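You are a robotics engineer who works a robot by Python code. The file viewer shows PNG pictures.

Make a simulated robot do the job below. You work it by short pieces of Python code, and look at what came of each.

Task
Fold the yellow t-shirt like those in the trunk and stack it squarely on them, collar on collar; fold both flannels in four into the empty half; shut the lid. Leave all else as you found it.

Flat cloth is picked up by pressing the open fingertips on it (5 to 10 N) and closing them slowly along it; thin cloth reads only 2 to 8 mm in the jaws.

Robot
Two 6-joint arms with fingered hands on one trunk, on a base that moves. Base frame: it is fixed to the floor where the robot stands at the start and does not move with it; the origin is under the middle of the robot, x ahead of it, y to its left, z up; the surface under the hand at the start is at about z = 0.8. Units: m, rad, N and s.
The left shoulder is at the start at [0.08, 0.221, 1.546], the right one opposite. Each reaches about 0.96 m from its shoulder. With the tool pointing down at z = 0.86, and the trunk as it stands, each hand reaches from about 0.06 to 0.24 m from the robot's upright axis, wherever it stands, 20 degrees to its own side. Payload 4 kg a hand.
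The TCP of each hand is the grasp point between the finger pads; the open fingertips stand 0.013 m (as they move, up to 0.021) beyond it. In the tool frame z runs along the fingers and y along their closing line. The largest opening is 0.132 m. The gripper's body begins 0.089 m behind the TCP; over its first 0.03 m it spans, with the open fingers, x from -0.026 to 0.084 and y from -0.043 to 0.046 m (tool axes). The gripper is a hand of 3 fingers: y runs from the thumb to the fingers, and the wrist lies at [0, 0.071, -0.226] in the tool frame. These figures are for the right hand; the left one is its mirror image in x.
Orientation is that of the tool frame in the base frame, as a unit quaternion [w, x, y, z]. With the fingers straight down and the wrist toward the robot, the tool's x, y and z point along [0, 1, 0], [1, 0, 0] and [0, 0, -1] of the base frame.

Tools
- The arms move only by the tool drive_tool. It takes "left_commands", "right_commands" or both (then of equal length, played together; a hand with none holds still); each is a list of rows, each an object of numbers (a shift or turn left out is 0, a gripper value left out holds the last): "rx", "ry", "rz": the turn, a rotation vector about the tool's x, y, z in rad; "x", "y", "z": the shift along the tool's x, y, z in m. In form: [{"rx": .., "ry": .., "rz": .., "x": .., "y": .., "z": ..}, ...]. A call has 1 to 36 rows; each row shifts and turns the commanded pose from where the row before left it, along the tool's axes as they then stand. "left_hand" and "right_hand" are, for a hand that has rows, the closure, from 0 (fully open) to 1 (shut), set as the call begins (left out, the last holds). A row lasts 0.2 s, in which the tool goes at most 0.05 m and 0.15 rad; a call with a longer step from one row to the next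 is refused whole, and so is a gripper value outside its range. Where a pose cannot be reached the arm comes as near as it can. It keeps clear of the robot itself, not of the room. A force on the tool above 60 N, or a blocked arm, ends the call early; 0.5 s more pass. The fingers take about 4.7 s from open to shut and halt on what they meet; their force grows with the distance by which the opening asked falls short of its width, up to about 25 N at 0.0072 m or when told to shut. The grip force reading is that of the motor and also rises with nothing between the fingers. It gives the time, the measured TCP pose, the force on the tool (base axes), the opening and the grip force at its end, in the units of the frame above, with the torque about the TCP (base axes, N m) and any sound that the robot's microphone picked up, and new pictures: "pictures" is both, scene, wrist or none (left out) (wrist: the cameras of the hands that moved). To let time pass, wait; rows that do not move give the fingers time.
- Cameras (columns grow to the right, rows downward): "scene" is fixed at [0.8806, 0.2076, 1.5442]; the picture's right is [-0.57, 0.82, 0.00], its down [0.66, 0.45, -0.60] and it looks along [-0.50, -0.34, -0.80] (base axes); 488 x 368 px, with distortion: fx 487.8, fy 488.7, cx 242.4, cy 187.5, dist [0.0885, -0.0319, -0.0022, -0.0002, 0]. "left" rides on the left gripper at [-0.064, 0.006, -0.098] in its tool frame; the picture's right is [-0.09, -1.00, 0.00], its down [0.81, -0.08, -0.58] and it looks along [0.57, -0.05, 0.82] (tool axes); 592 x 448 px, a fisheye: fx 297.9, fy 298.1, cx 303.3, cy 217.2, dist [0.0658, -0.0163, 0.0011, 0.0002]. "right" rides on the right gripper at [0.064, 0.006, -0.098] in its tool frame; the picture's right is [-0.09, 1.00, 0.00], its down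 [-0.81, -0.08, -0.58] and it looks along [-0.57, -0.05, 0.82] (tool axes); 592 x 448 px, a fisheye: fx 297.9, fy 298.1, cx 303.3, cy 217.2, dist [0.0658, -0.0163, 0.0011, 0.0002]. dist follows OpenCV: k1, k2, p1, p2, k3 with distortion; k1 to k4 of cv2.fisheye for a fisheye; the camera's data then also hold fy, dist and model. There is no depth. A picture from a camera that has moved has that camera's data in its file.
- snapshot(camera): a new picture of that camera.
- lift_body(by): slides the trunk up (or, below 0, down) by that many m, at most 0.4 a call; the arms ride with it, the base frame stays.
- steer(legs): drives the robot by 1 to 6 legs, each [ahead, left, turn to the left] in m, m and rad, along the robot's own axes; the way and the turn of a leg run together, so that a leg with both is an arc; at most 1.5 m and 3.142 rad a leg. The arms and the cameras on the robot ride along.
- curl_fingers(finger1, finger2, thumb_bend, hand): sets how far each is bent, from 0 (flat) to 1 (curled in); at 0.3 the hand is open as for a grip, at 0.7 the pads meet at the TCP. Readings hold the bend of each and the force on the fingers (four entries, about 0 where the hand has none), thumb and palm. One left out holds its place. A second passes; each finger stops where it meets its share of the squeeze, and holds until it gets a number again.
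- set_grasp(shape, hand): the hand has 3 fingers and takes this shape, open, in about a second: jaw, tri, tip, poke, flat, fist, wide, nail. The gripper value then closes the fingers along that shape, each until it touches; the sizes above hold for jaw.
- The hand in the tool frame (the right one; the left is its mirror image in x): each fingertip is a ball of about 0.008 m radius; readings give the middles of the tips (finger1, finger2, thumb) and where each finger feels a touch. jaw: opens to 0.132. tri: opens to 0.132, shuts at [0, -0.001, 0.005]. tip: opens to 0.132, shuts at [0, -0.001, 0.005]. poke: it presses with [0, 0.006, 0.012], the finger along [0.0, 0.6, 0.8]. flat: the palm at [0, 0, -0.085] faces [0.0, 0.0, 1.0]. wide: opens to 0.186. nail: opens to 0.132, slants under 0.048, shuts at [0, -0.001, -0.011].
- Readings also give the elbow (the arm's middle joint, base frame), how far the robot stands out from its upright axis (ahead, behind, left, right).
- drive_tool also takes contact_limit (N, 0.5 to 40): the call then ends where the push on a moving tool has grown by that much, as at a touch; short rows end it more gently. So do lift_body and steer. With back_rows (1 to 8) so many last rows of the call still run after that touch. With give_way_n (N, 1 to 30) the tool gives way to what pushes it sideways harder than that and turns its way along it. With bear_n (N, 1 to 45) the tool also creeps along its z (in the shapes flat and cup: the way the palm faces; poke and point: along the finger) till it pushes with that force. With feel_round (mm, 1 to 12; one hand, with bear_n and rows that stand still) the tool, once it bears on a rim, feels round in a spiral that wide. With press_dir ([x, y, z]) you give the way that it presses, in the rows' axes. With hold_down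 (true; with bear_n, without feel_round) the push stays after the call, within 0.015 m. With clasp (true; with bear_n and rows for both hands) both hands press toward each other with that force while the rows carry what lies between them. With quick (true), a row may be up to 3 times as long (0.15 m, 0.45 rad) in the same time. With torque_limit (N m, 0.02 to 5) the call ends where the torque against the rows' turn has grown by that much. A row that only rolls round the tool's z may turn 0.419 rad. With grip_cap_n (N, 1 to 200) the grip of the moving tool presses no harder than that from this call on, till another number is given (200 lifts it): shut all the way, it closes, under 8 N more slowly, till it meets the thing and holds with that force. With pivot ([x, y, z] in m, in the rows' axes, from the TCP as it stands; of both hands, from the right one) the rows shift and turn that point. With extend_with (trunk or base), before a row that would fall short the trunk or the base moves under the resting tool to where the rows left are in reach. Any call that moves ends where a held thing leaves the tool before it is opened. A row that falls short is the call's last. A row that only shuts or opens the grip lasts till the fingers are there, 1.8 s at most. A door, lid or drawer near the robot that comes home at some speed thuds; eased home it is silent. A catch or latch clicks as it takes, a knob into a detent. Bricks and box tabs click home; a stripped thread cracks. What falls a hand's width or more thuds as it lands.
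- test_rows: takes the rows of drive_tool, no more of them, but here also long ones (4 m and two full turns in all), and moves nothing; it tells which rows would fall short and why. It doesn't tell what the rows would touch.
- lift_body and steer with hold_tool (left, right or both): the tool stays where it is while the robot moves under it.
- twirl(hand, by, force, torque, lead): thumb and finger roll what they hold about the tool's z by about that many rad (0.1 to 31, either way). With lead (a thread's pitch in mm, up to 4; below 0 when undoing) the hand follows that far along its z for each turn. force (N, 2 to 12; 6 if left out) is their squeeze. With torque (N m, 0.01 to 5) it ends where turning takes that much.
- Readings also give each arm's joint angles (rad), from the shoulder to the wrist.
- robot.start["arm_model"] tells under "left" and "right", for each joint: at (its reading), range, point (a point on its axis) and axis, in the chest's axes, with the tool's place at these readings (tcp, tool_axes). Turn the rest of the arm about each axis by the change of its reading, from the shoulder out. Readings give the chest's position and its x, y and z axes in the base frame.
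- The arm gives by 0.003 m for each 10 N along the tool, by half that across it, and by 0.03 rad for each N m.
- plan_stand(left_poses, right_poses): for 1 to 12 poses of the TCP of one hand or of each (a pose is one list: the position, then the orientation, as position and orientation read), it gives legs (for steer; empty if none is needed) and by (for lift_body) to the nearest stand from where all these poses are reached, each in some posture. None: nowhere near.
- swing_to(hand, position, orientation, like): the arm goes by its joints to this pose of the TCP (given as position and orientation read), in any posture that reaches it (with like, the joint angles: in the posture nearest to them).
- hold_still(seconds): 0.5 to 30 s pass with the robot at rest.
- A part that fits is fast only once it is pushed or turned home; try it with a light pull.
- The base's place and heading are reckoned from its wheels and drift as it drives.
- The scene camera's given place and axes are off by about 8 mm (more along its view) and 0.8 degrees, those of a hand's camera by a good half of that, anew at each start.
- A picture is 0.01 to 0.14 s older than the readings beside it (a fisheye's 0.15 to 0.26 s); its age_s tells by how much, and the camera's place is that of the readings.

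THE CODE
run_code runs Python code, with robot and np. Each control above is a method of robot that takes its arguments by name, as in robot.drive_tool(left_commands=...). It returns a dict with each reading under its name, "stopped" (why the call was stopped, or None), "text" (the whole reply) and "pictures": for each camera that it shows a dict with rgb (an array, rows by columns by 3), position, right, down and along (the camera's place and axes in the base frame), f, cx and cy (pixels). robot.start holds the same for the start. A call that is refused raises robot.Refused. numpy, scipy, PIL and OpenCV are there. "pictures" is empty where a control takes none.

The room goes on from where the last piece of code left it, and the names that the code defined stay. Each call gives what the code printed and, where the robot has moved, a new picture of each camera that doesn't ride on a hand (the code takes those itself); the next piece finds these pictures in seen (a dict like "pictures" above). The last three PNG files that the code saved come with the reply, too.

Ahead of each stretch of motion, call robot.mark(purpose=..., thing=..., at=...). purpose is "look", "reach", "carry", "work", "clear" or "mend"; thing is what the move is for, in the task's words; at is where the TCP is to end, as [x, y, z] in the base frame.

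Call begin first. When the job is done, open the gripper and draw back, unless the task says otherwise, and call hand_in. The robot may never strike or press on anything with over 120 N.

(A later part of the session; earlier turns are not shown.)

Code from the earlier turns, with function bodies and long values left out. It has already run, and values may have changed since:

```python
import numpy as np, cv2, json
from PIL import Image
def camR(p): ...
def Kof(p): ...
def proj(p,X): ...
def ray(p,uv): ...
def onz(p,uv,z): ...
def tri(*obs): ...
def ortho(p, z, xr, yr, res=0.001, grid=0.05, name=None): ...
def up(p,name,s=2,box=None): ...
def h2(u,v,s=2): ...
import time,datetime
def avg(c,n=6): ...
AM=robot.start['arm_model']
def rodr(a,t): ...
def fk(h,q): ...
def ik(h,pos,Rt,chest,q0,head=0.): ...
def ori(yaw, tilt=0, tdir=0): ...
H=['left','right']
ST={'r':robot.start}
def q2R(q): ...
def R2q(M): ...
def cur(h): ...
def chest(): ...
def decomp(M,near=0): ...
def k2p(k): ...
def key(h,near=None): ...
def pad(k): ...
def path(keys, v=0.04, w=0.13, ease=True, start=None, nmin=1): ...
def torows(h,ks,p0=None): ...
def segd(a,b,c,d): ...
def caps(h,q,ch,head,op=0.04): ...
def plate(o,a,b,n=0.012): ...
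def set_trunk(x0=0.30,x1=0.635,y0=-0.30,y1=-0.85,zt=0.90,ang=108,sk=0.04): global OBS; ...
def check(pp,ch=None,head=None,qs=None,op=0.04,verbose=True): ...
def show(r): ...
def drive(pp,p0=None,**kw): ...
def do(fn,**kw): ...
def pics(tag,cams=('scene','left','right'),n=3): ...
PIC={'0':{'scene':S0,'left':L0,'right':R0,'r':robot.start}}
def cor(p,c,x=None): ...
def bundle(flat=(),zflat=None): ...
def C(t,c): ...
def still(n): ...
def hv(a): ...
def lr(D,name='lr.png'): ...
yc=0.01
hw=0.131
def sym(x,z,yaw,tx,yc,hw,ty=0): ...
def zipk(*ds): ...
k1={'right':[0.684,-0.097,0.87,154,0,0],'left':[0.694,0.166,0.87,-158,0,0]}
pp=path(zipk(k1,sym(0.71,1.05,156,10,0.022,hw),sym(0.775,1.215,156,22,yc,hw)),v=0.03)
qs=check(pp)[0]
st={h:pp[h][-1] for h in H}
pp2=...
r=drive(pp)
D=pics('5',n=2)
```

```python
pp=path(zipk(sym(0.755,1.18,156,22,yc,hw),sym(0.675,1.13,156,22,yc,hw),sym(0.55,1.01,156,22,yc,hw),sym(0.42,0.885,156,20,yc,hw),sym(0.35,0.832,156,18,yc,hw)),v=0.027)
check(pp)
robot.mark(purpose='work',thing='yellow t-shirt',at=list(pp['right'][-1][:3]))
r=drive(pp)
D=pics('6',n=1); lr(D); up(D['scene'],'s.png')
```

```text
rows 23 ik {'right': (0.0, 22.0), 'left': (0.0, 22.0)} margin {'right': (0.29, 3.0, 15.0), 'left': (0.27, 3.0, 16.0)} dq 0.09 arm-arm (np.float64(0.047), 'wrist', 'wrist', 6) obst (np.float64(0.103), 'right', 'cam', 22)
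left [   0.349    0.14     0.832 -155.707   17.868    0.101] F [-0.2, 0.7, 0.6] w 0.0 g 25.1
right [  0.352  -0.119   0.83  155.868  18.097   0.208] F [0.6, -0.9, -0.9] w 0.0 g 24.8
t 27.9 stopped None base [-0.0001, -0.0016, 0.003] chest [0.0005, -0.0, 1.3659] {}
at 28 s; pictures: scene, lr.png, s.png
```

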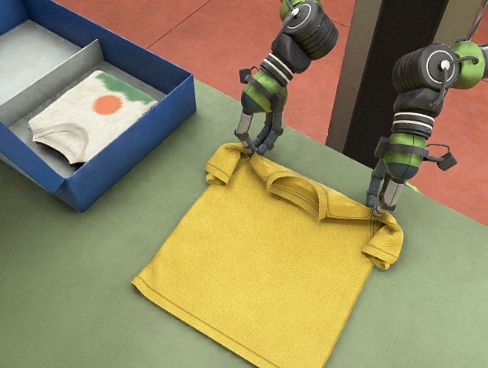

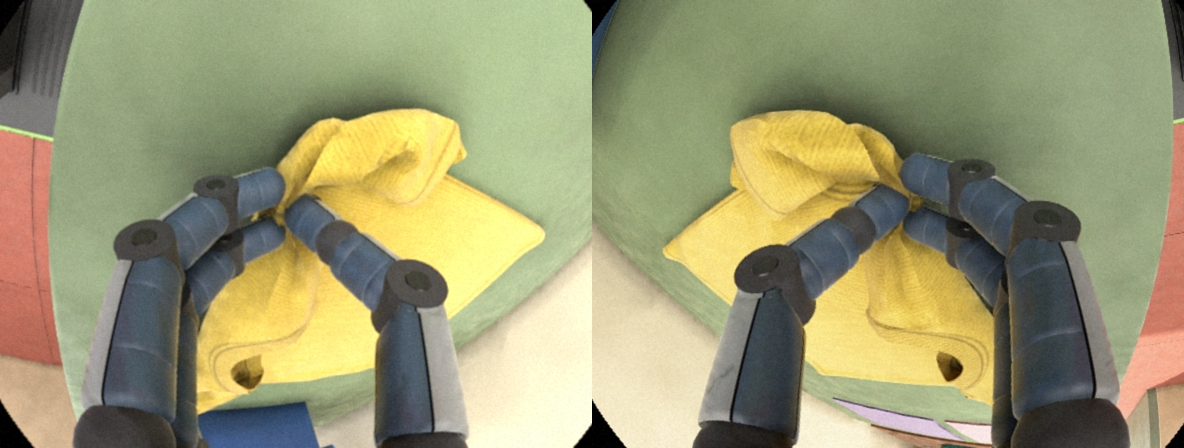

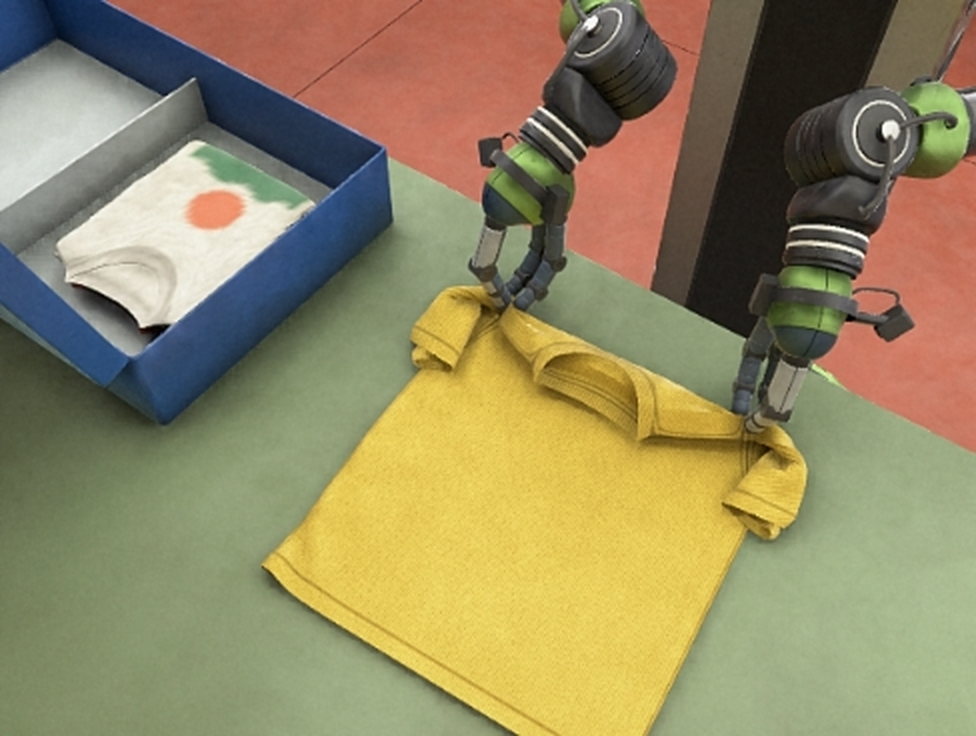

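```python
robot.mark(purpose='clear',thing='yellow t-shirt',at=list(cur('right')[0]))
r=do('drive_tool',left_commands=still(1),right_commands=still(1),left_hand=0.68,right_hand=0.68)
D=pics('7',n=2); lr(D); up(D['scene'],'s.png',4,(170,110,430,300))
```

```text
left [   0.349    0.14     0.832 -155.707   17.868    0.101] F [-0.3, 1.4, 0.6] w 0.0439 g 0.0
right [  0.352  -0.119   0.83  155.931  18.268   0.184] F [0.3, -1.5, -0.9] w 0.0443 g 0.2
t 28.9 stopped None base [-0.0001, -0.0016, 0.003] chest [0.0005, -0.0, 1.3659] {}
at 29 s; pictures: scene, lr.png, s.png
```

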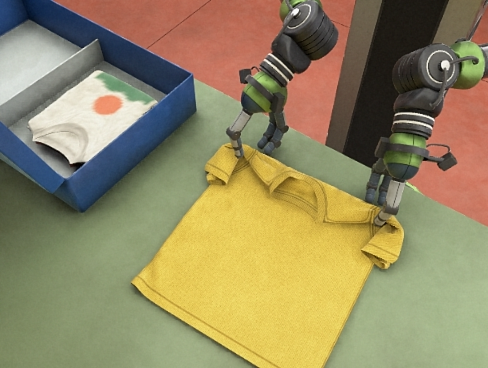

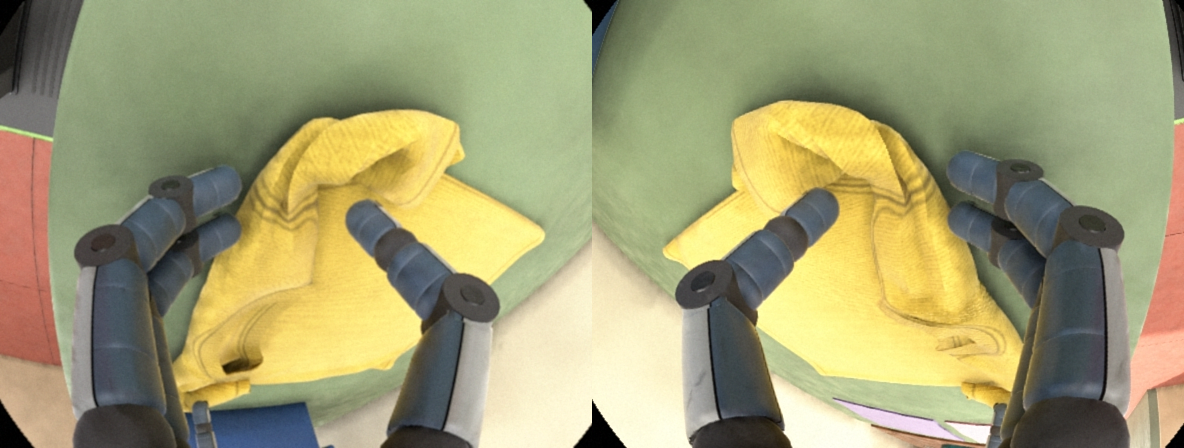

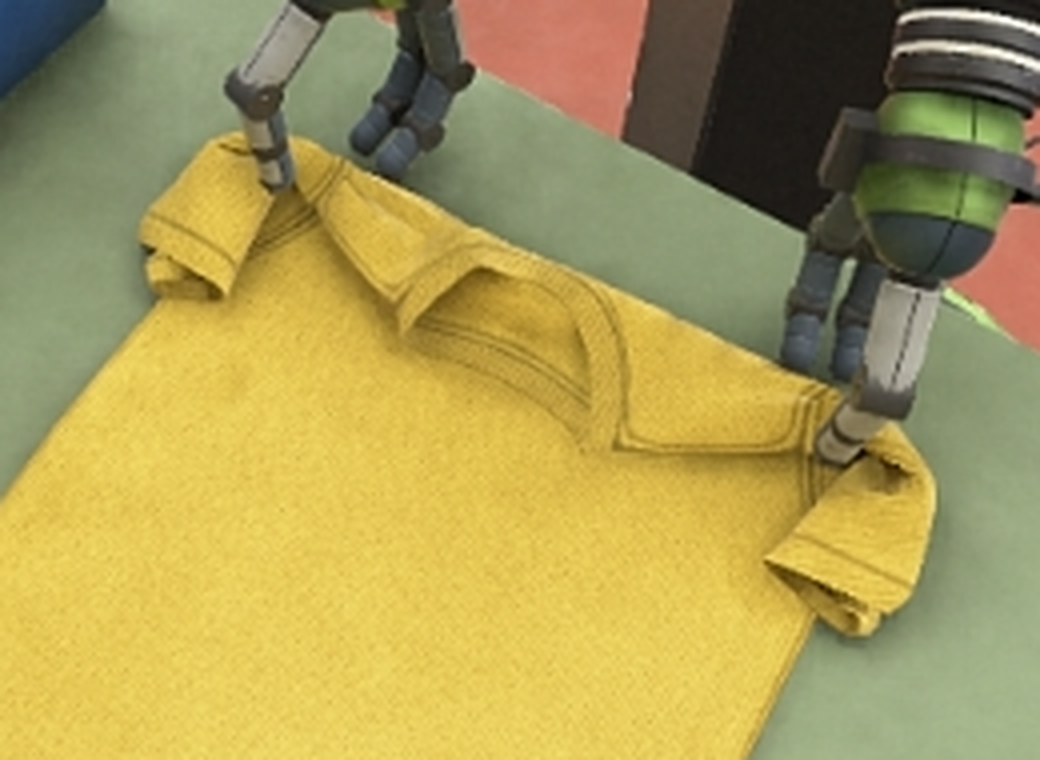

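```python
_=ortho(C('7','scene'),0.81,(0.2,0.8),(-0.3,0.3),res=0.0006,name='o.png')
def tipkey(pos,yaw,tx,ty,off):
    k=np.array([0,0,0,yaw,tx,ty],float); M=k2p(k)[1]; k[:3]=np.array(pos)-M@np.array(off); return k
th=[0,-0.044,0.004]
def both(x,dy,z,yaw,tx,ty,yc=0.01): return {'right':tipkey([x,yc-dy,z],yaw,tx,ty,th),'left':tipkey([x,yc+dy,z],-yaw,tx,-ty,th)}
pp=path(zipk(both(0.415,0.125,0.862,165,8,2),both(0.437,0.085,0.84,178,-10,5),both(0.425,0.08,0.816,178,-12,5),both(0.36,0.08,0.816,178,-12,5),both(0.285,0.083,0.816,178,-10,5),both(0.275,0.088,0.86,176,-5,5)),v=0.015)
check(pp,op=0.07)
print(robot.test_rows(left_commands=torows('left',pp['left']),right_commands=torows('right',pp['right']))['text'])
```

```text
rows 22 ik {'right': (0.0, 21.0), 'left': (0.0, 21.0)} margin {'right': (0.11, 3.0, 21.0), 'left': (0.08, 3.0, 21.0)} dq 0.18 arm-arm (np.float64(0.038), 'wrist', 'wrist', 8) obst (np.float64(0.106), 'right', 'cam', 0)
every row is in reach
left fingertips at the last pose, as now bent (base frame): [[0.201, 0.106, 0.864], [0.202, 0.082, 0.866], [0.262, 0.098, 0.861]]
right fingertips at the last pose, as now bent (base frame): [[0.201, -0.085, 0.865], [0.203, -0.061, 0.867], [0.262, -0.077, 0.861]]
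at 29 s; pictures: scene, o.png
```

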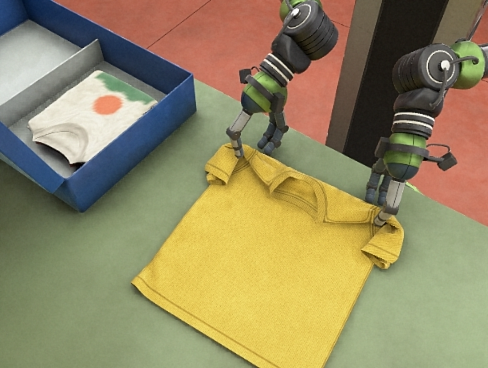

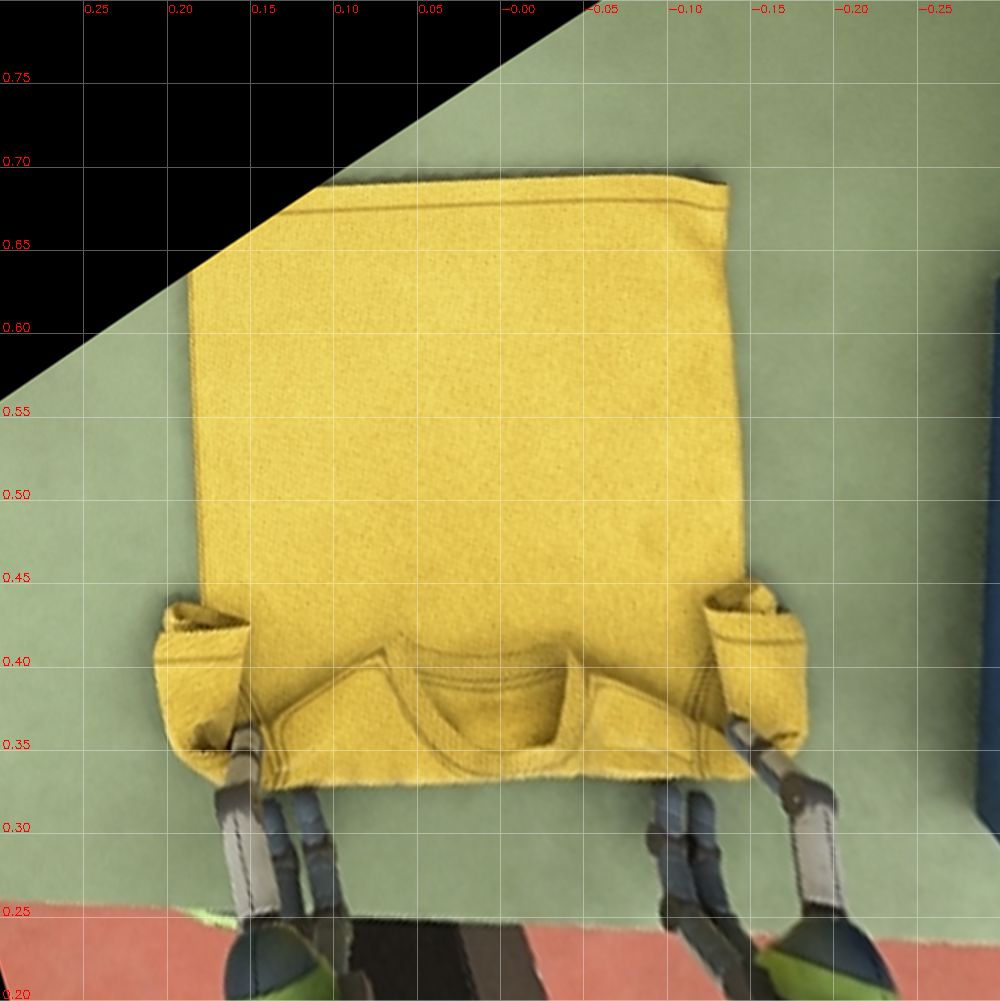

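```python
pp=path(zipk(both(0.405,0.125,0.86,165,8,2),both(0.428,0.085,0.84,178,-10,5),both(0.415,0.078,0.816,178,-12,5),both(0.35,0.078,0.816,178,-12,5),both(0.27,0.08,0.816,178,-14,5),both(0.262,0.085,0.85,176,-14,5)),v=0.014)
check(pp,op=0.07)
print(robot.test_rows(left_commands=torows('left',pp['left']),right_commands=torows('right',pp['right']))['text'][:200])
robot.mark(purpose='mend',thing='yellow t-shirt',at=list(pp['right'][-1][:3]))
r=drive(pp,left_hand=0.47,right_hand=0.47)
D=pics('8',n=2); lr(D); up(D['scene'],'s.png',4,(170,90,450,300))
```

```text
rows 22 ik {'right': (0.0, 21.0), 'left': (0.0, 21.0)} margin {'right': (0.14, 3.0, 21.0), 'left': (0.11, 3.0, 21.0)} dq 0.19 arm-arm (np.float64(0.034), 'wrist', 'wrist', 8) obst (np.float64(0.106), 'right', 'cam', 0)
every row is in reach
left fingertips at the last pose, as now bent (base frame): [[0.19, 0.104, 0.866], [0.191, 0.08, 0.867], [0.249, 0.095, 0.853]]
right fingertips at the last pose, as now bent (ba
left [   0.22     0.094    0.864 -176.405  -13.736   -5.227] F [0.6, 0.0, -0.2] w 0.0691 g 0.0
right [  0.221  -0.072   0.865 175.667 -13.799   5.077] F [-0.3, 1.2, 0.1] w 0.0689 g 0.1
t 33.9 stopped None base [-0.0001, -0.0016, 0.003] chest [0.0003, 0.0001, 1.3659] {}
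at 34 s; pictures: scene, lr.png, s.png
```

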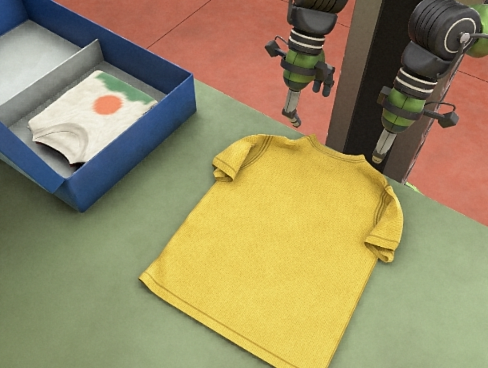

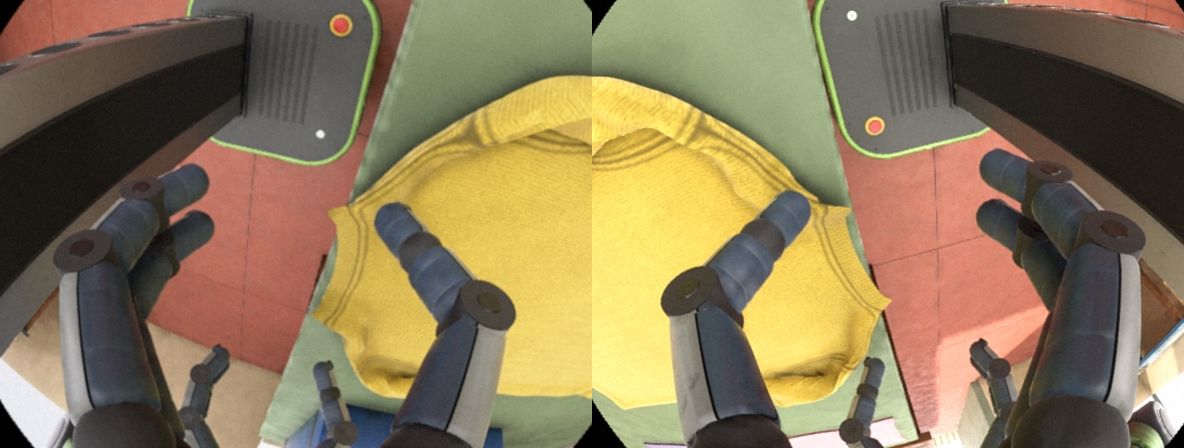

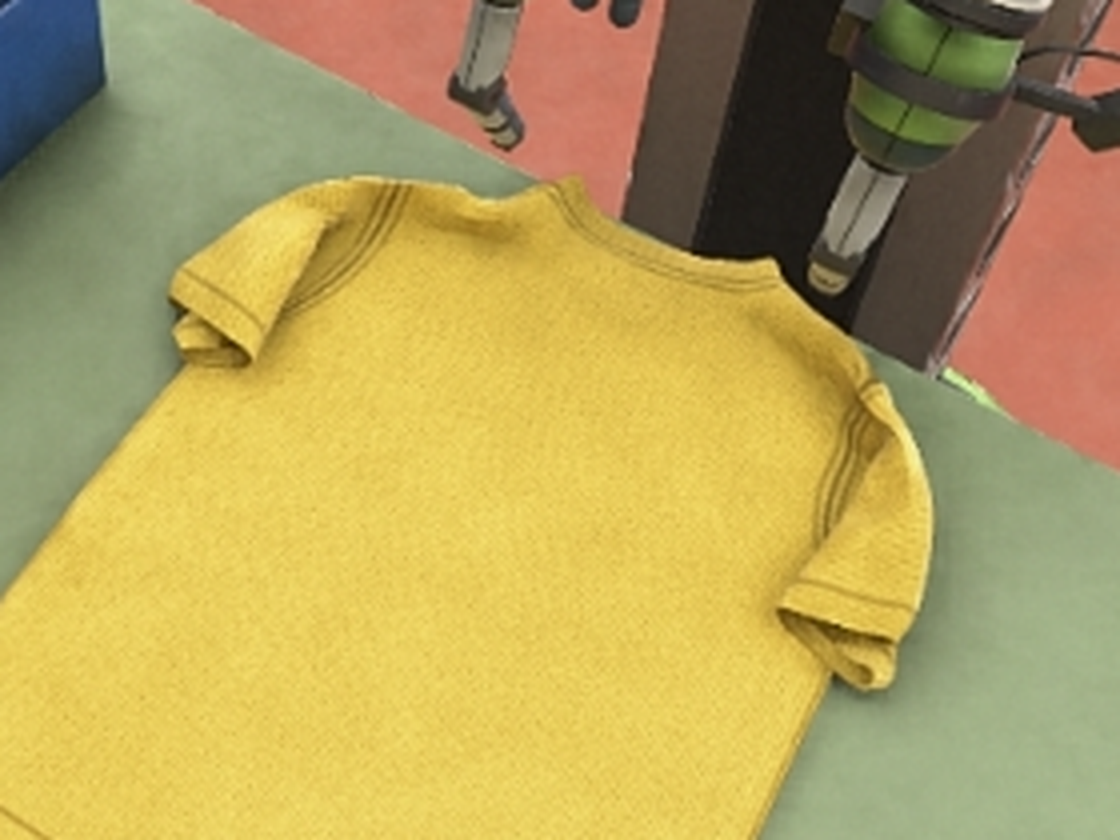

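```python
D=pics('8',cams=('scene','left','right'),n=5)
_=ortho(C('8','scene'),0.805,(0.18,0.72),(-0.27,0.29),res=0.0005,name='o.png')
a=Image.fromarray(D['scene']['rgb']).crop((200,125,270,195)).resize((630,630),Image.LANCZOS); b=Image.fromarray(D['scene']['rgb']).crop((345,180,435,270)).resize((630,630),Image.LANCZOS)
Image.fromarray(np.hstack([np.array(a),np.array(b)])).save('a.png')
```

```text
at 34 s; pictures: o.png, a.png
```

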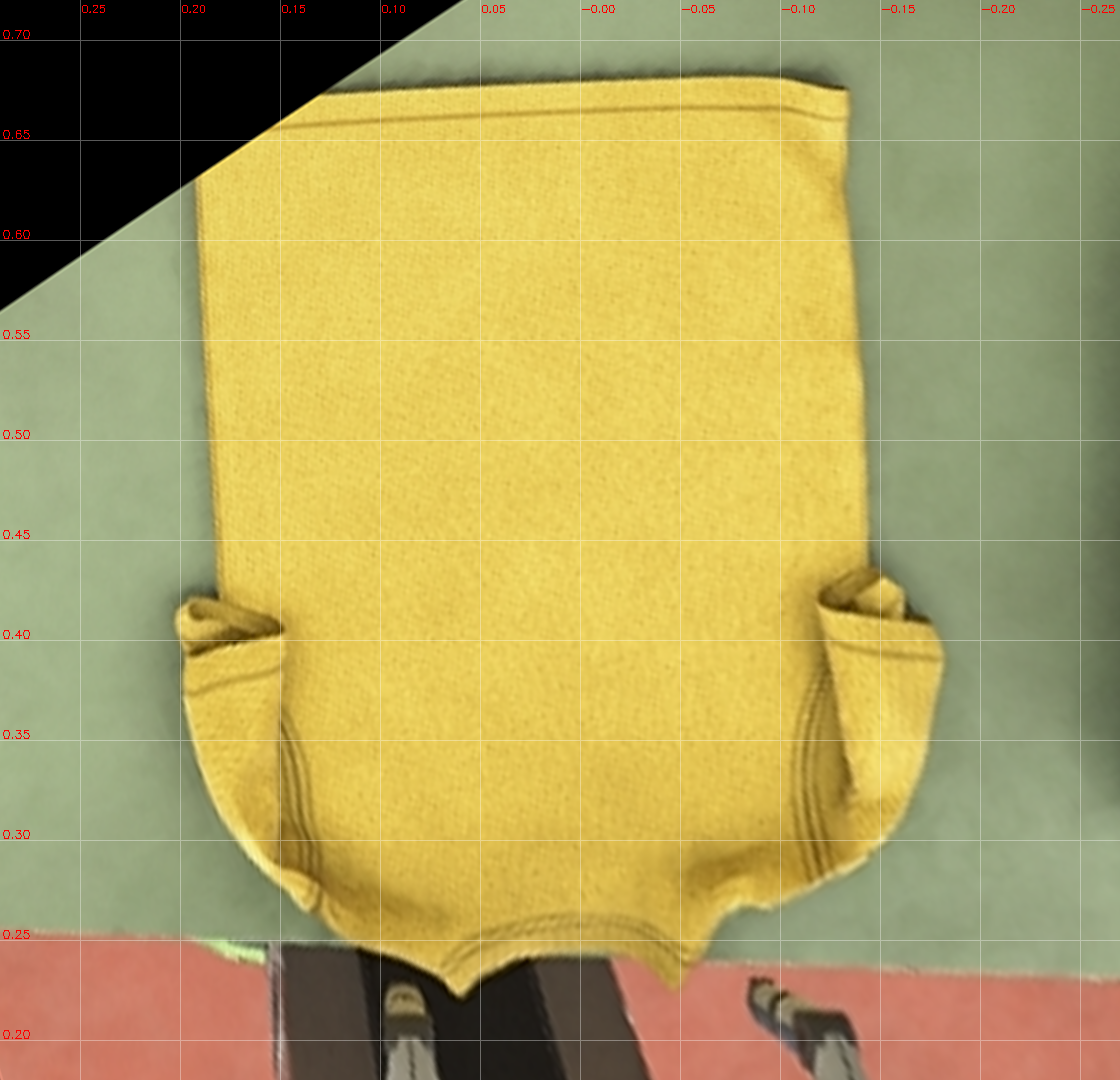

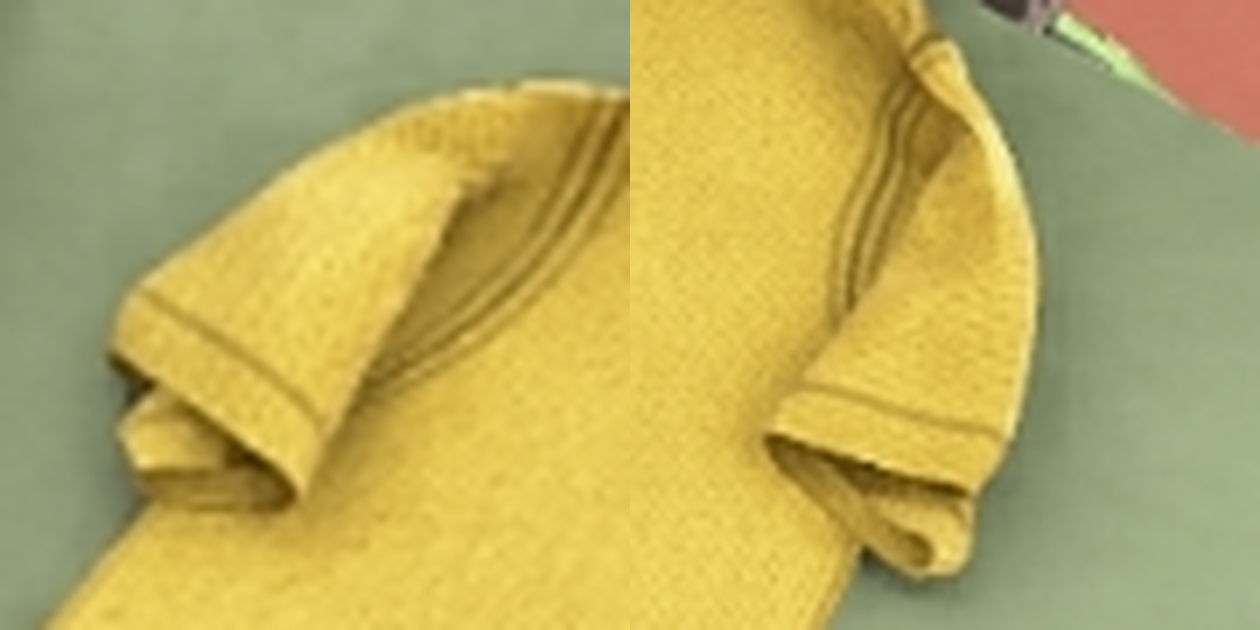

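```python
GEO={}
for h in H:
    q=np.zeros(7); p,M,pts=fk(h,q); m=AM[h]
    R0=np.eye(3); ax=[]
    for i in range(7):
        ax.append(R0@np.array(m['axis'][i]))
        if i!=2: R0=R0@rodr(m['axis'][i],-m['at'][i])
    GEO[h]=dict(p=p,M=M,pts=pts,ax=ax,wt=M.T@(pts[5]-p))
def ika(h,pos,Rt,ch,head,qref=None):
    g=GEO[h]; Rc=rodr([0,0,1],head); pc=Rc.T@(np.array(pos)-ch); Mt=Rc.T@Rt; W=pc+Mt@g['wt']; sh=g['pts'][1]; d=W-sh
    l1=np.linalg.norm(g['pts'][3]-sh); l2=np.linalg.norm(g['pts'][5]-g['pts'][3]); Dd=np.linalg.norm(d)
    if Dd>l1+l2-1e-4: return None,-(Dd-l1-l2)-0.01
    e1=g['pts'][3]-sh; e2=g['pts'][5]-g['pts'][3]; a1=np.arctan2(e1[2],e1[0]); a2=np.arctan2(e2[2],e2[0])
    bend=np.arccos(np.clip((Dd**2-l1**2-l2**2)/(2*l1*l2),-1,1)); el=np.arctan2(d[2],np.hypot(d[0],d[1])); up_=el-np.arctan2(l2*np.sin(bend),l1+l2*np.cos(bend))
    q=np.zeros(7); q[0]=np.arctan2(d[1],d[0])*np.sign(g['ax'][0][2]); q[1]=up_-a1; q[3]=bend-(a2-a1)
    Ra=rodr(g['ax'][0],q[0])@rodr(g['ax'][1],q[1])@rodr(g['ax'][3],q[3]); Rw=Ra.T@Mt@g['M'].T
    a5,a6,a7=g['ax'][4:7]; v=Rw@a7; best=None; rg=np.array(AM[h]['range'])
    for s in (-1,1):
        q6=s*np.arccos(np.clip(v@a7,-1,1)); u=rodr(a6,q6)@a7; uu=u-a5*(u@a5); vv=v-a5*(v@a5); q5=np.arctan2(np.cross(uu,vv)@a5,uu@vv)
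        Rr=(rodr(a5,q5)@rodr(a6,q6)).T@Rw; q7=np.arctan2(np.cross(a6,Rr@a6)@a7,a6@Rr@a6)
        qq=q.copy(); qq[4:]=q5,q6,q7
        mm=np.minimum(qq-rg[:,0],rg[:,1]-qq); mm[2]=9; mm[3]=min(mm[3],bend-0.15)
        if s==-1: return qq,mm.min()
for h in H:
    c,hd=chest(); print(ika(h,*cur(h),c,hd),ST['r'][h+'_joint angles'])
def segd(a,b,c,d):
    u=b-a;v=d-c;w=a-c;A=u@u;B=u@v;Cc=v@v;Dd=u@w;E=v@w;den=A*Cc-B*B
    s=np.clip((B*E-Cc*Dd)/den,0,1) if den>1e-12 else 0.; t=np.clip((B*s+E)/Cc,0,1); s=np.clip((B*t-Dd)/A,0,1)
    return np.linalg.norm(w+s*u-t*v)
def score(poses,bx,by,hd,cz,op=0.03):
    ch=np.array([bx+0.003*np.cos(hd),by+0.003*np.sin(hd),cz]); mj=9; aa=9; Q=[]
    for ps in poses:
        qs={}
        for h in ps:
            q,m=ika(h,*k2p(pad(ps[h])),ch,hd)
            if q is None or m<0.03: return (m,-1)
            qs[h]=q; mj=min(mj,m)
        if Q and max(np.abs(qs[h]-Q[-1][h]).max() for h in qs)>2.0: return (-1,-1)
        Q.append(qs)
    for qs in Q:
        if len(qs)<2: continue
        Cc={h:caps(h,qs[h],ch,hd,op) for h in H}
        aa=min(aa,min(segd(a[1],a[2],b[1],b[2])-a[3]-b[3] for a in Cc['left'] for b in Cc['right']))
    return mj,aa
import itertools
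t0=time.time()
near=[(0.355,0.24,0.815),(0.36,0.11,0.93),(0.368,-0.02,0.83)]; far=[(0.645,0.17,0.815),(0.648,0.12,0.87),(0.65,0.07,0.83)]
out=[]
for nh,fh in [('left','right'),('right','left')]:
  for yn,yf in itertools.product([-95,95],repeat=2):
    for bx,by,hd,cz in itertools.product([0,-0.07],[-0.2,-0.1,0,0.1,0.2,0.3,0.4],[0,-20,20,-35,35],[1.366,1.43]):
        s=score([{nh:[*a,yn],fh:[*b,yf]} for a,b in zip(near,far)],bx,by,np.radians(hd),cz)
        if s[1]>0.015: out.append((round(float(s[0]),2),round(float(s[1]),3),nh,yn,yf,bx,by,hd,cz))
print(time.time()-t0,len(out))
for o in sorted(out,key=lambda o:abs(o[6])+abs(o[5])+abs(o[7])/100)[:40]: print(o)
```

```text
(array([-0.705, -0.558,  0.   ,  2.456, -0.258, -1.521, -2.387]), np.float64(0.10979084678453299)) [-0.726, -0.569, 0.0, 2.456, -0.271, -1.513, -2.363]
(array([-0.796, -0.504,  0.   ,  2.429, -0.3  , -1.58 , -2.298]), np.float64(0.1370498896953518)) [-0.813, -0.513, 0.0, 2.428, -0.305, -1.573, -2.281]
1.007089614868164 14
(0.31, 0.018, 'right', -95, 95, 0, 0.1, 0, 1.43)
(0.12, 0.021, 'left', 95, -95, 0, 0, 20, 1.366)
(0.27, 0.029, 'left', 95, -95, 0, 0, 20, 1.43)
(0.11, 0.043, 'right', -95, 95, 0, 0.2, 0, 1.366)
(0.15, 0.017, 'left', 95, -95, -0.07, 0, 20, 1.366)
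(0.15, 0.025, 'right', -95, 95, 0, 0.2, -20, 1.366)
(0.3, 0.033, 'right', -95, 95, 0, 0.2, -20, 1.43)
(0.12, 0.057, 'left', 95, -95, 0, -0.1, 35, 1.43)
(0.17, 0.021, 'right', -95, 95, -0.07, 0.2, -20, 1.366)
(0.14, 0.078, 'right', -95, 95, 0, 0.3, -20, 1.43)
(0.06, 0.044, 'left', 95, -95, -0.07, -0.1, 35, 1.366)
(0.15, 0.062, 'right', -95, 95, 0, 0.3, -35, 1.43)
(0.08, 0.049, 'right', -95, 95, -0.07, 0.3, -35, 1.366)
(0.21, 0.055, 'right', -95, 95, -0.07, 0.3, -35, 1.43)
at 34 s; pictures: none, as the robot has not moved
```

```python
def srch(near,far,tys,bys,hds,czs,bxs=(0,-0.06),yaws=(155,175),top=25):
    out=[]
    for nh,fh in [('left','right'),('right','left')]:
      sg={'left':-1,'right':1}
      for yn,yf in itertools.product(yaws,repeat=2):
        for bx,by,hd,cz in itertools.product(bxs,bys,hds,czs):
            s=score([{nh:[*a,yn*sg[nh],0,t],fh:[*b,yf*sg[fh],0,t]} for a,b,t in zip(near,far,tys)],bx,by,np.radians(hd),cz)
            if s[1]>0.012: out.append((round(float(s[0]),2),round(float(s[1]),3),nh,yn,yf,bx,by,hd,cz))
    print(len(out))
    for o in sorted(out,key=lambda o:abs(o[6])+abs(o[5])+abs(o[7])/100-o[1])[:top]: print(o)
near=[(0.355,0.255,0.815),(0.36,0.11,0.93),(0.368,-0.04,0.83)]; far=[(0.64,0.185,0.815),(0.643,0.12,0.87),(0.646,0.055,0.83)]
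srch(near,far,[0,10,25],[-0.2,-0.1,0,0.1,0.2,0.3,0.4],[0,-20,20,-35,35],[1.366,1.43,1.5])
```

```text
0
at 34 s; pictures: none, as the robot has not moved
```

```python
srch(near,far,[0,0,0],[-0.2,-0.1,0,0.1,0.2,0.3,0.4,0.5],[0,-20,20,-35,35,-50,50],[1.366,1.43],yaws=(120,150,175,195),top=14)
print('with tilt')
srch(near,far,[0,10,25],[-0.2,-0.1,0,0.1,0.2,0.3,0.4,0.5],[0,-20,20,-35,35,-50,50],[1.366,1.43],yaws=(120,150,175,195),top=14)
```

```text
12
(0.11, 0.021, 'left', 195, 195, 0, -0.2, 50, 1.43)
(0.08, 0.018, 'left', 195, 195, 0, -0.2, 50, 1.366)
(0.11, 0.013, 'left', 195, 175, 0, -0.2, 50, 1.43)
(0.07, 0.03, 'right', 195, 195, 0, 0.4, -50, 1.43)
(0.04, 0.029, 'right', 195, 195, 0, 0.4, -50, 1.366)
(0.07, 0.022, 'right', 195, 175, 0, 0.4, -50, 1.43)
(0.04, 0.021, 'right', 195, 175, 0, 0.4, -50, 1.366)
(0.07, 0.019, 'right', 195, 150, 0, 0.4, -50, 1.43)
(0.04, 0.016, 'right', 195, 150, 0, 0.4, -50, 1.366)
(0.3, 0.064, 'right', 195, 195, 0, 0.5, -50, 1.366)
(0.15, 0.054, 'right', 195, 175, 0, 0.5, -50, 1.366)
(0.09, 0.013, 'right', 195, 195, -0.06, 0.4, -50, 1.43)
with tilt
1
(0.04, 0.029, 'right', 195, 195, 0, 0.4, -50, 1.366)
at 34 s; pictures: none, as the robot has not moved
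```

```python
def b2(R_,L_,z,yaw,tx,ty): return {'right':tipkey([*R_,z],yaw,tx,ty,th),'left':tipkey([*L_,z],-yaw,tx,-ty,th)}
pp=path(zipk(b2((0.33,-0.078),(0.325,0.105),0.868,175,-14,2),b2((0.388,-0.084),(0.378,0.12),0.845,174,-15,0),b2((0.397,-0.094),(0.386,0.131),0.816,174,-15,-3),
   b2((0.388,-0.16),(0.372,0.195),0.815,174,-15,-12),b2((0.376,-0.228),(0.355,0.255),0.814,174,-13,-20),b2((0.376,-0.228),(0.355,0.258),0.87,172,-6,-20)),v=0.015)
set_trunk(x0=0.30,x1=0.633,y0=-0.296,y1=-0.83)
check(pp,op=0.07)
print(robot.test_rows(left_commands=torows('left',pp['left']),right_commands=torows('right',pp['right']))['text'][:300])
```

```text
rows 25 ik {'right': (0.0, 24.0), 'left': (0.0, 24.0)} margin {'right': (0.14, 3.0, 0.0), 'left': (0.08, 6.0, 20.0)} dq 0.06 arm-arm (np.float64(0.021), 'wrist', 'wrist', 11) obst (np.float64(0.043), 'right', 'cam', 20)
every row is in reach
left fingertips at the last pose, as now bent (base frame): [[0.267, 0.256, 0.878], [0.271, 0.234, 0.87], [0.355, 0.258, 0.87]]
right fingertips at the last pose, as now bent (base frame): [[0.289, -0.227, 0.878], [0.293, -0.205, 0.869], [0.377, -0.228, 0.87]]
at 34 s; pictures: scene
```

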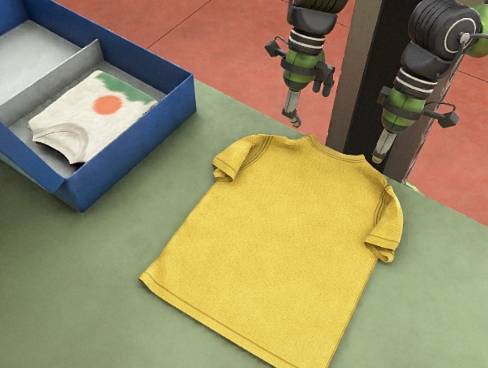

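```python
robot.mark(purpose='mend',thing='yellow t-shirt',at=list(pp['right'][-1][:3]))
r=drive(pp)
D=pics('9',n=3); lr(D)
_=ortho(C('9','scene'),0.805,(0.18,0.72),(-0.30,0.32),res=0.0006,name='o.png')
```

```text
left [   0.312    0.25     0.876 -171.999   -6.32    20.302] F [0.3, 0.0, -1.1] w 0.0689 g 0.0
right [  0.334  -0.22    0.876 172.251  -5.937 -20.169] F [-0.2, 0.6, -0.7] w 0.0689 g 0.1
t 39.5 stopped None base [-0.0001, -0.0016, 0.003] chest [0.0007, 0.0001, 1.3659] {}
at 40 s; pictures: scene, lr.png, o.png
```

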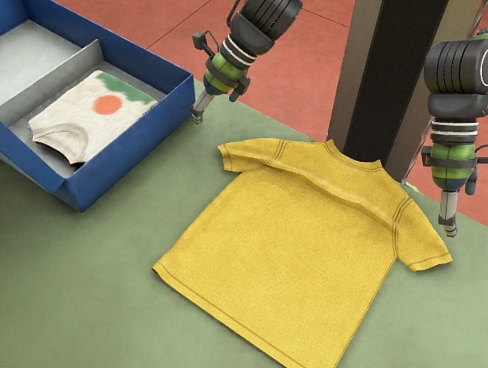

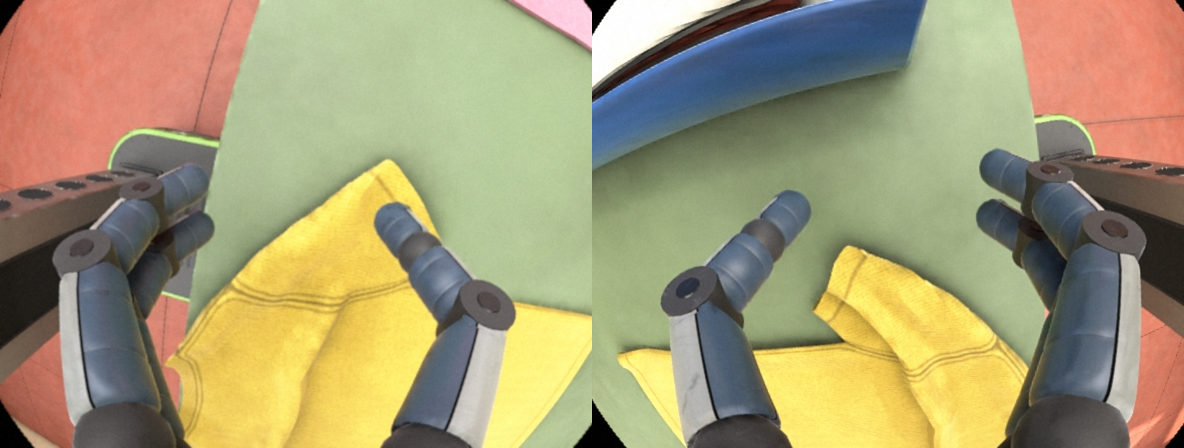

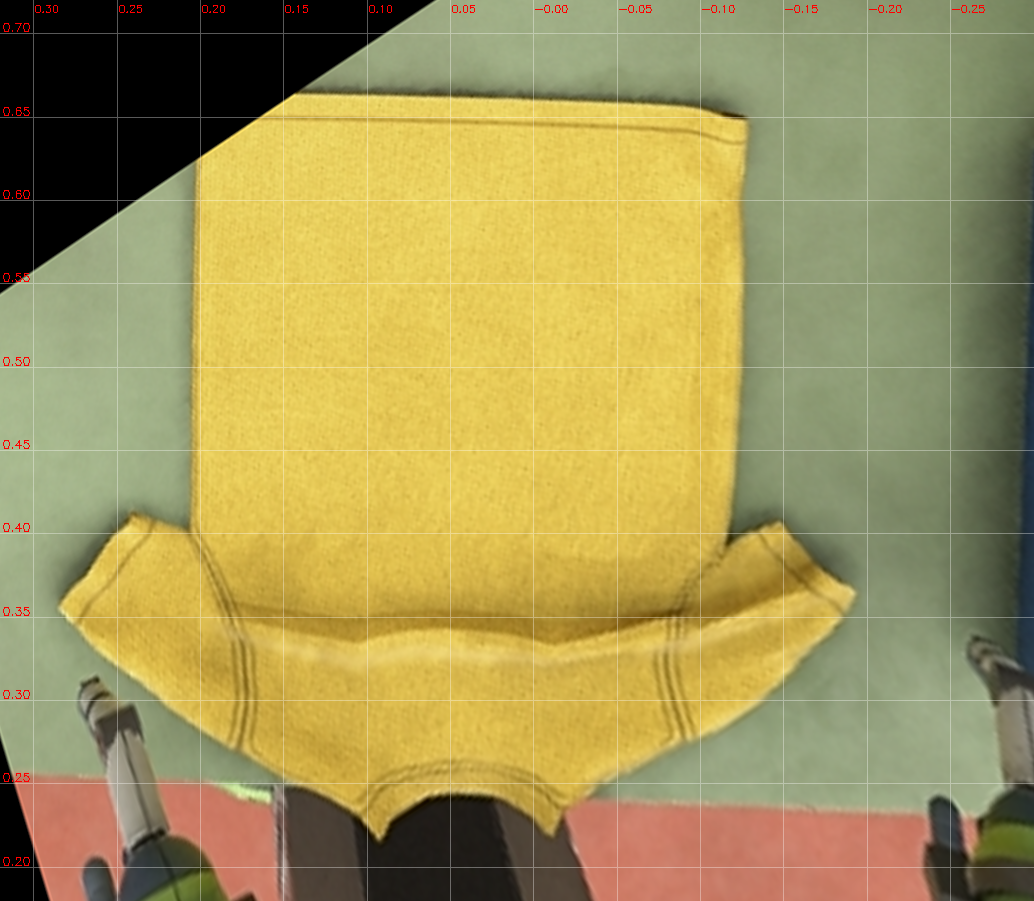

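```python
tp=[0,0,0.005]
def T(x,y,z,yaw,tx=0,ty=0): return tipkey([x,y,z],yaw,tx,ty,tp)
nearK=[T(0.359,0.254,0.811,-171),T(0.36,0.225,0.875,-168,-5,0),T(0.36,0.14,0.925,-165,-10,0),T(0.36,0.075,0.895,-165,-8,5),T(0.36,0.04,0.86,-168,-5,10)]
farK=[T(0.635,0.191,0.811,178),T(0.637,0.18,0.84,178,3,10),T(0.638,0.14,0.862,178,3,25),T(0.638,0.105,0.848,178,3,38),T(0.638,0.088,0.828,178,3,42)]
for cz in [1.366,1.34,1.32,1.30]:
    for hd in [0,10]:
        print(cz,hd,[np.round(score([{'left':a,'right':b}],0,0,np.radians(hd),cz),3).tolist() for a,b in zip(nearK,farK)])
print(onz(C('9','left'),[(590,318)],0.804), onz(C('9','left'),[(386,158)],0.806))
```

```text
1.366 0 [[-0.083, -1.0], [0.083, 0.079], [0.192, 0.076], [0.246, 0.057], [0.303, 0.019]]
1.366 10 [[-0.022, -1.0], [0.107, 0.086], [0.233, 0.076], [0.268, 0.061], [0.319, 0.023]]
1.34 0 [[-0.086, -1.0], [0.069, 0.082], [0.143, 0.075], [0.173, 0.064], [0.25, 0.028]]
1.34 10 [[-0.029, -1.0], [0.092, 0.089], [0.152, 0.076], [0.198, 0.064], [0.287, 0.033]]
1.32 0 [[-0.088, -1.0], [0.058, 0.084], [0.074, 0.075], [0.116, 0.065], [0.201, 0.036]]
1.32 10 [[-0.034, -1.0], [0.08, 0.091], [0.088, 0.076], [0.144, 0.065], [0.239, 0.041]]
1.3 0 [[-0.091, -1.0], [0.046, 0.087], [0.004, -1.0], [0.058, 0.065], [0.151, 0.043]]
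1.3 10 [[-0.039, -1.0], [0.068, 0.091], [0.024, -1.0], [0.09, 0.066], [0.19, 0.042]]
[[0.639 0.198 0.804]] [[0.361 0.284 0.806]]
at 40 s; pictures: none, as the robot has not moved
```

```python
c,hd=chest()
for y in [-171,-165,-160,-155]: print(y,ika('left',*k2p(T(0.359,0.254,0.811,y)),c,hd))
for y in [178,170]: print(y,ika('right',*k2p(T(0.635,0.191,0.811,y)),c,hd))
```

```text
-171 (array([ 0.1  , -0.448,  0.   ,  2.222, -0.039, -1.081, -3.082]), np.float64(-0.08007179073391502))
-165 (array([ 0.066, -0.445,  0.   ,  2.221, -0.139, -1.094, -2.929]), np.float64(0.0725669600968164))
-160 (array([ 0.039, -0.441,  0.   ,  2.218, -0.218, -1.115, -2.806]), np.float64(0.19595482428455835))
-155 (array([ 0.013, -0.434,  0.   ,  2.214, -0.292, -1.146, -2.688]), np.float64(0.31410699995723856))
178 (array([-0.701,  0.896,  0.   ,  0.431, -0.599, -0.871, -2.117]), np.float64(0.06975882734729555))
170 (None, np.float64(-0.012082378804175333))
at 40 s; pictures: none, as the robot has not moved
```

```python
pp=path({'right':[T(0.45,-0.05,0.90,178,0,-8),T(0.60,0.15,0.875,184,2,0),T(0.635,0.19,0.835,184)],
         'left':[T(0.33,0.256,0.872,-168,-4,12),T(0.352,0.255,0.855,-165,0,2),T(0.359,0.254,0.835,-164)]},v=0.042)
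check(pp)
print(robot.test_rows(left_commands=torows('left',pp['left']),right_commands=torows('right',pp['right']))['text'][:100])
robot.mark(purpose='reach',thing='yellow t-shirt',at=[0.635,0.19,0.815])
r=drive(pp,left_hand=0.76,right_hand=0.76)
D=pics('10',n=2); lr(D)
def local(tag,z=0.805,hs=H,half=0.08,name='o.png',res=0.0003):
    ims=[]
    for h in hs:
        r=PIC[tag]['r']; p=np.array(r[h+'_position']); M=q2R(r[h+'_orientation']); xr=(p[0]-half,p[0]+half); yr=(p[1]-half,p[1]+half)
        im=ortho(C(tag,h),z,xr,yr,res=res,grid=0.02)
        for t in r[h+'_fingertips']:
            w=p+M@np.array(t); cv2.circle(im,(int((yr[1]-w[1])/res),int((xr[1]-w[0])/res)),int(0.008/res),(255,0,255),1)
        ims.append(im[:int(2*half/res)-1,:int(2*half/res)-1])
    Image.fromarray(np.hstack(ims)).save(name)
local('10')
```

```text
rows 14 ik {'right': (0.0, 13.0), 'left': (0.0, 13.0)} margin {'right': (0.19, 6.0, 0.0), 'left': (0.07, 6.0, 11.0)} dq 0.26 arm-arm (np.float64(0.075), 'wrist', 'wrist', 6) obst (np.float64(0.081), 'right', 't2', 0)
every row is in reach
left fingertips at the last pose, as now bent (base frame): [[0.315, 0.254, 0.
left [   0.36     0.254    0.84  -164.152   -0.022    0.16 ] F [0.5, 0.4, 0.4] w 0.0315 g 0.0
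right [  0.635   0.189   0.839 183.81   -0.089   0.24 ] F [-0.3, 0.1, 0.0] w 0.0313 g 0.1
t 43.6 stopped None base [-0.0001, -0.0016, 0.003] chest [0.0025, 0.0015, 1.3659] {}
at 44 s; pictures: scene, lr.png, o.png
```

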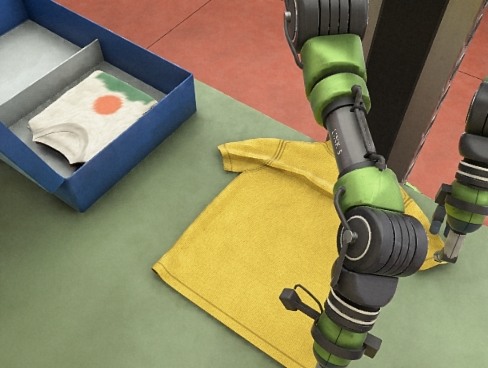

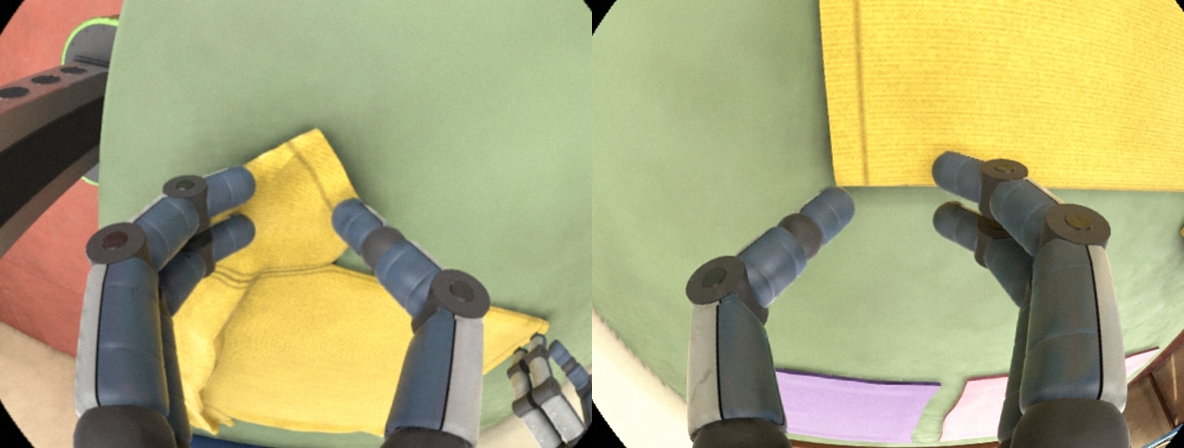

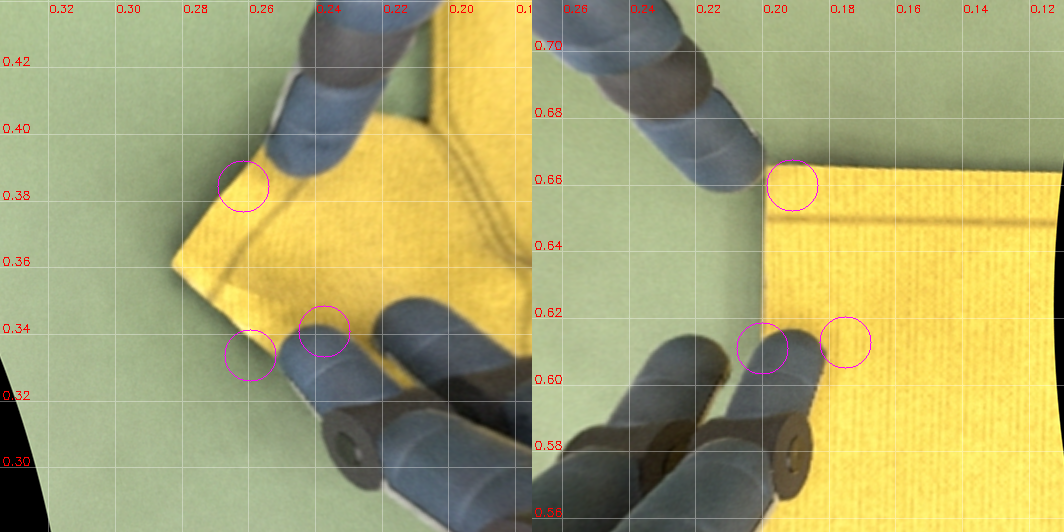

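```python
def press(tg,n=5,F=6.5,zt=0.822):
    a={}
    for h,xy in tg.items():
        k=key(h); k1=k.copy(); k2=k.copy(); k1[:2]=xy[:2]; k2[:2]=xy[:2]; z=xy[2] if len(xy)>2 else zt; k1[2]=(k[2]+z)/2; k2[2]=z
        a[h+'_commands']=torows(h,[k1,k2])+still(n)
    return do('drive_tool',bear_n=F,**a)
def pinch(hs,F=6.5,n=2):
    a={}
    for h in hs: a[h+'_commands']=still(n); a[h+'_hand']=1.0
    return do('drive_tool',bear_n=F,**a)
r=press({'left':(0.361,0.249),'right':(0.633,0.189)})
if min(r[h+'_contact_force'][2] for h in H)>4: r=pinch(H)
D=pics('11',n=1); lr(D)
```

```text
left [   0.361    0.249    0.816 -164.152    0.       0.   ] F [-0.3, 1.3, 7.1] w 0.032 g 0.0
right [  0.634   0.19    0.815 183.888  -0.084   0.078] F [-1.3, -1.1, 7.0] w 0.0317 g 0.1
t 45.2 stopped None base [-0.0001, -0.0016, 0.003] chest [0.0009, 0.0008, 1.366] {}
left [   0.361    0.249    0.816 -164.152    0.069    0.091] F [0.8, -0.1, 3.1] w 0.0 g 25.0
right [  0.634   0.19    0.815 183.888  -0.089   0.24 ] F [-1.2, -0.7, 6.9] w 0.0 g 25.1
t 48.0 stopped None base [-0.0001, -0.0016, 0.003] chest [0.0013, 0.0009, 1.366] {}
at 48 s; pictures: scene, lr.png
```

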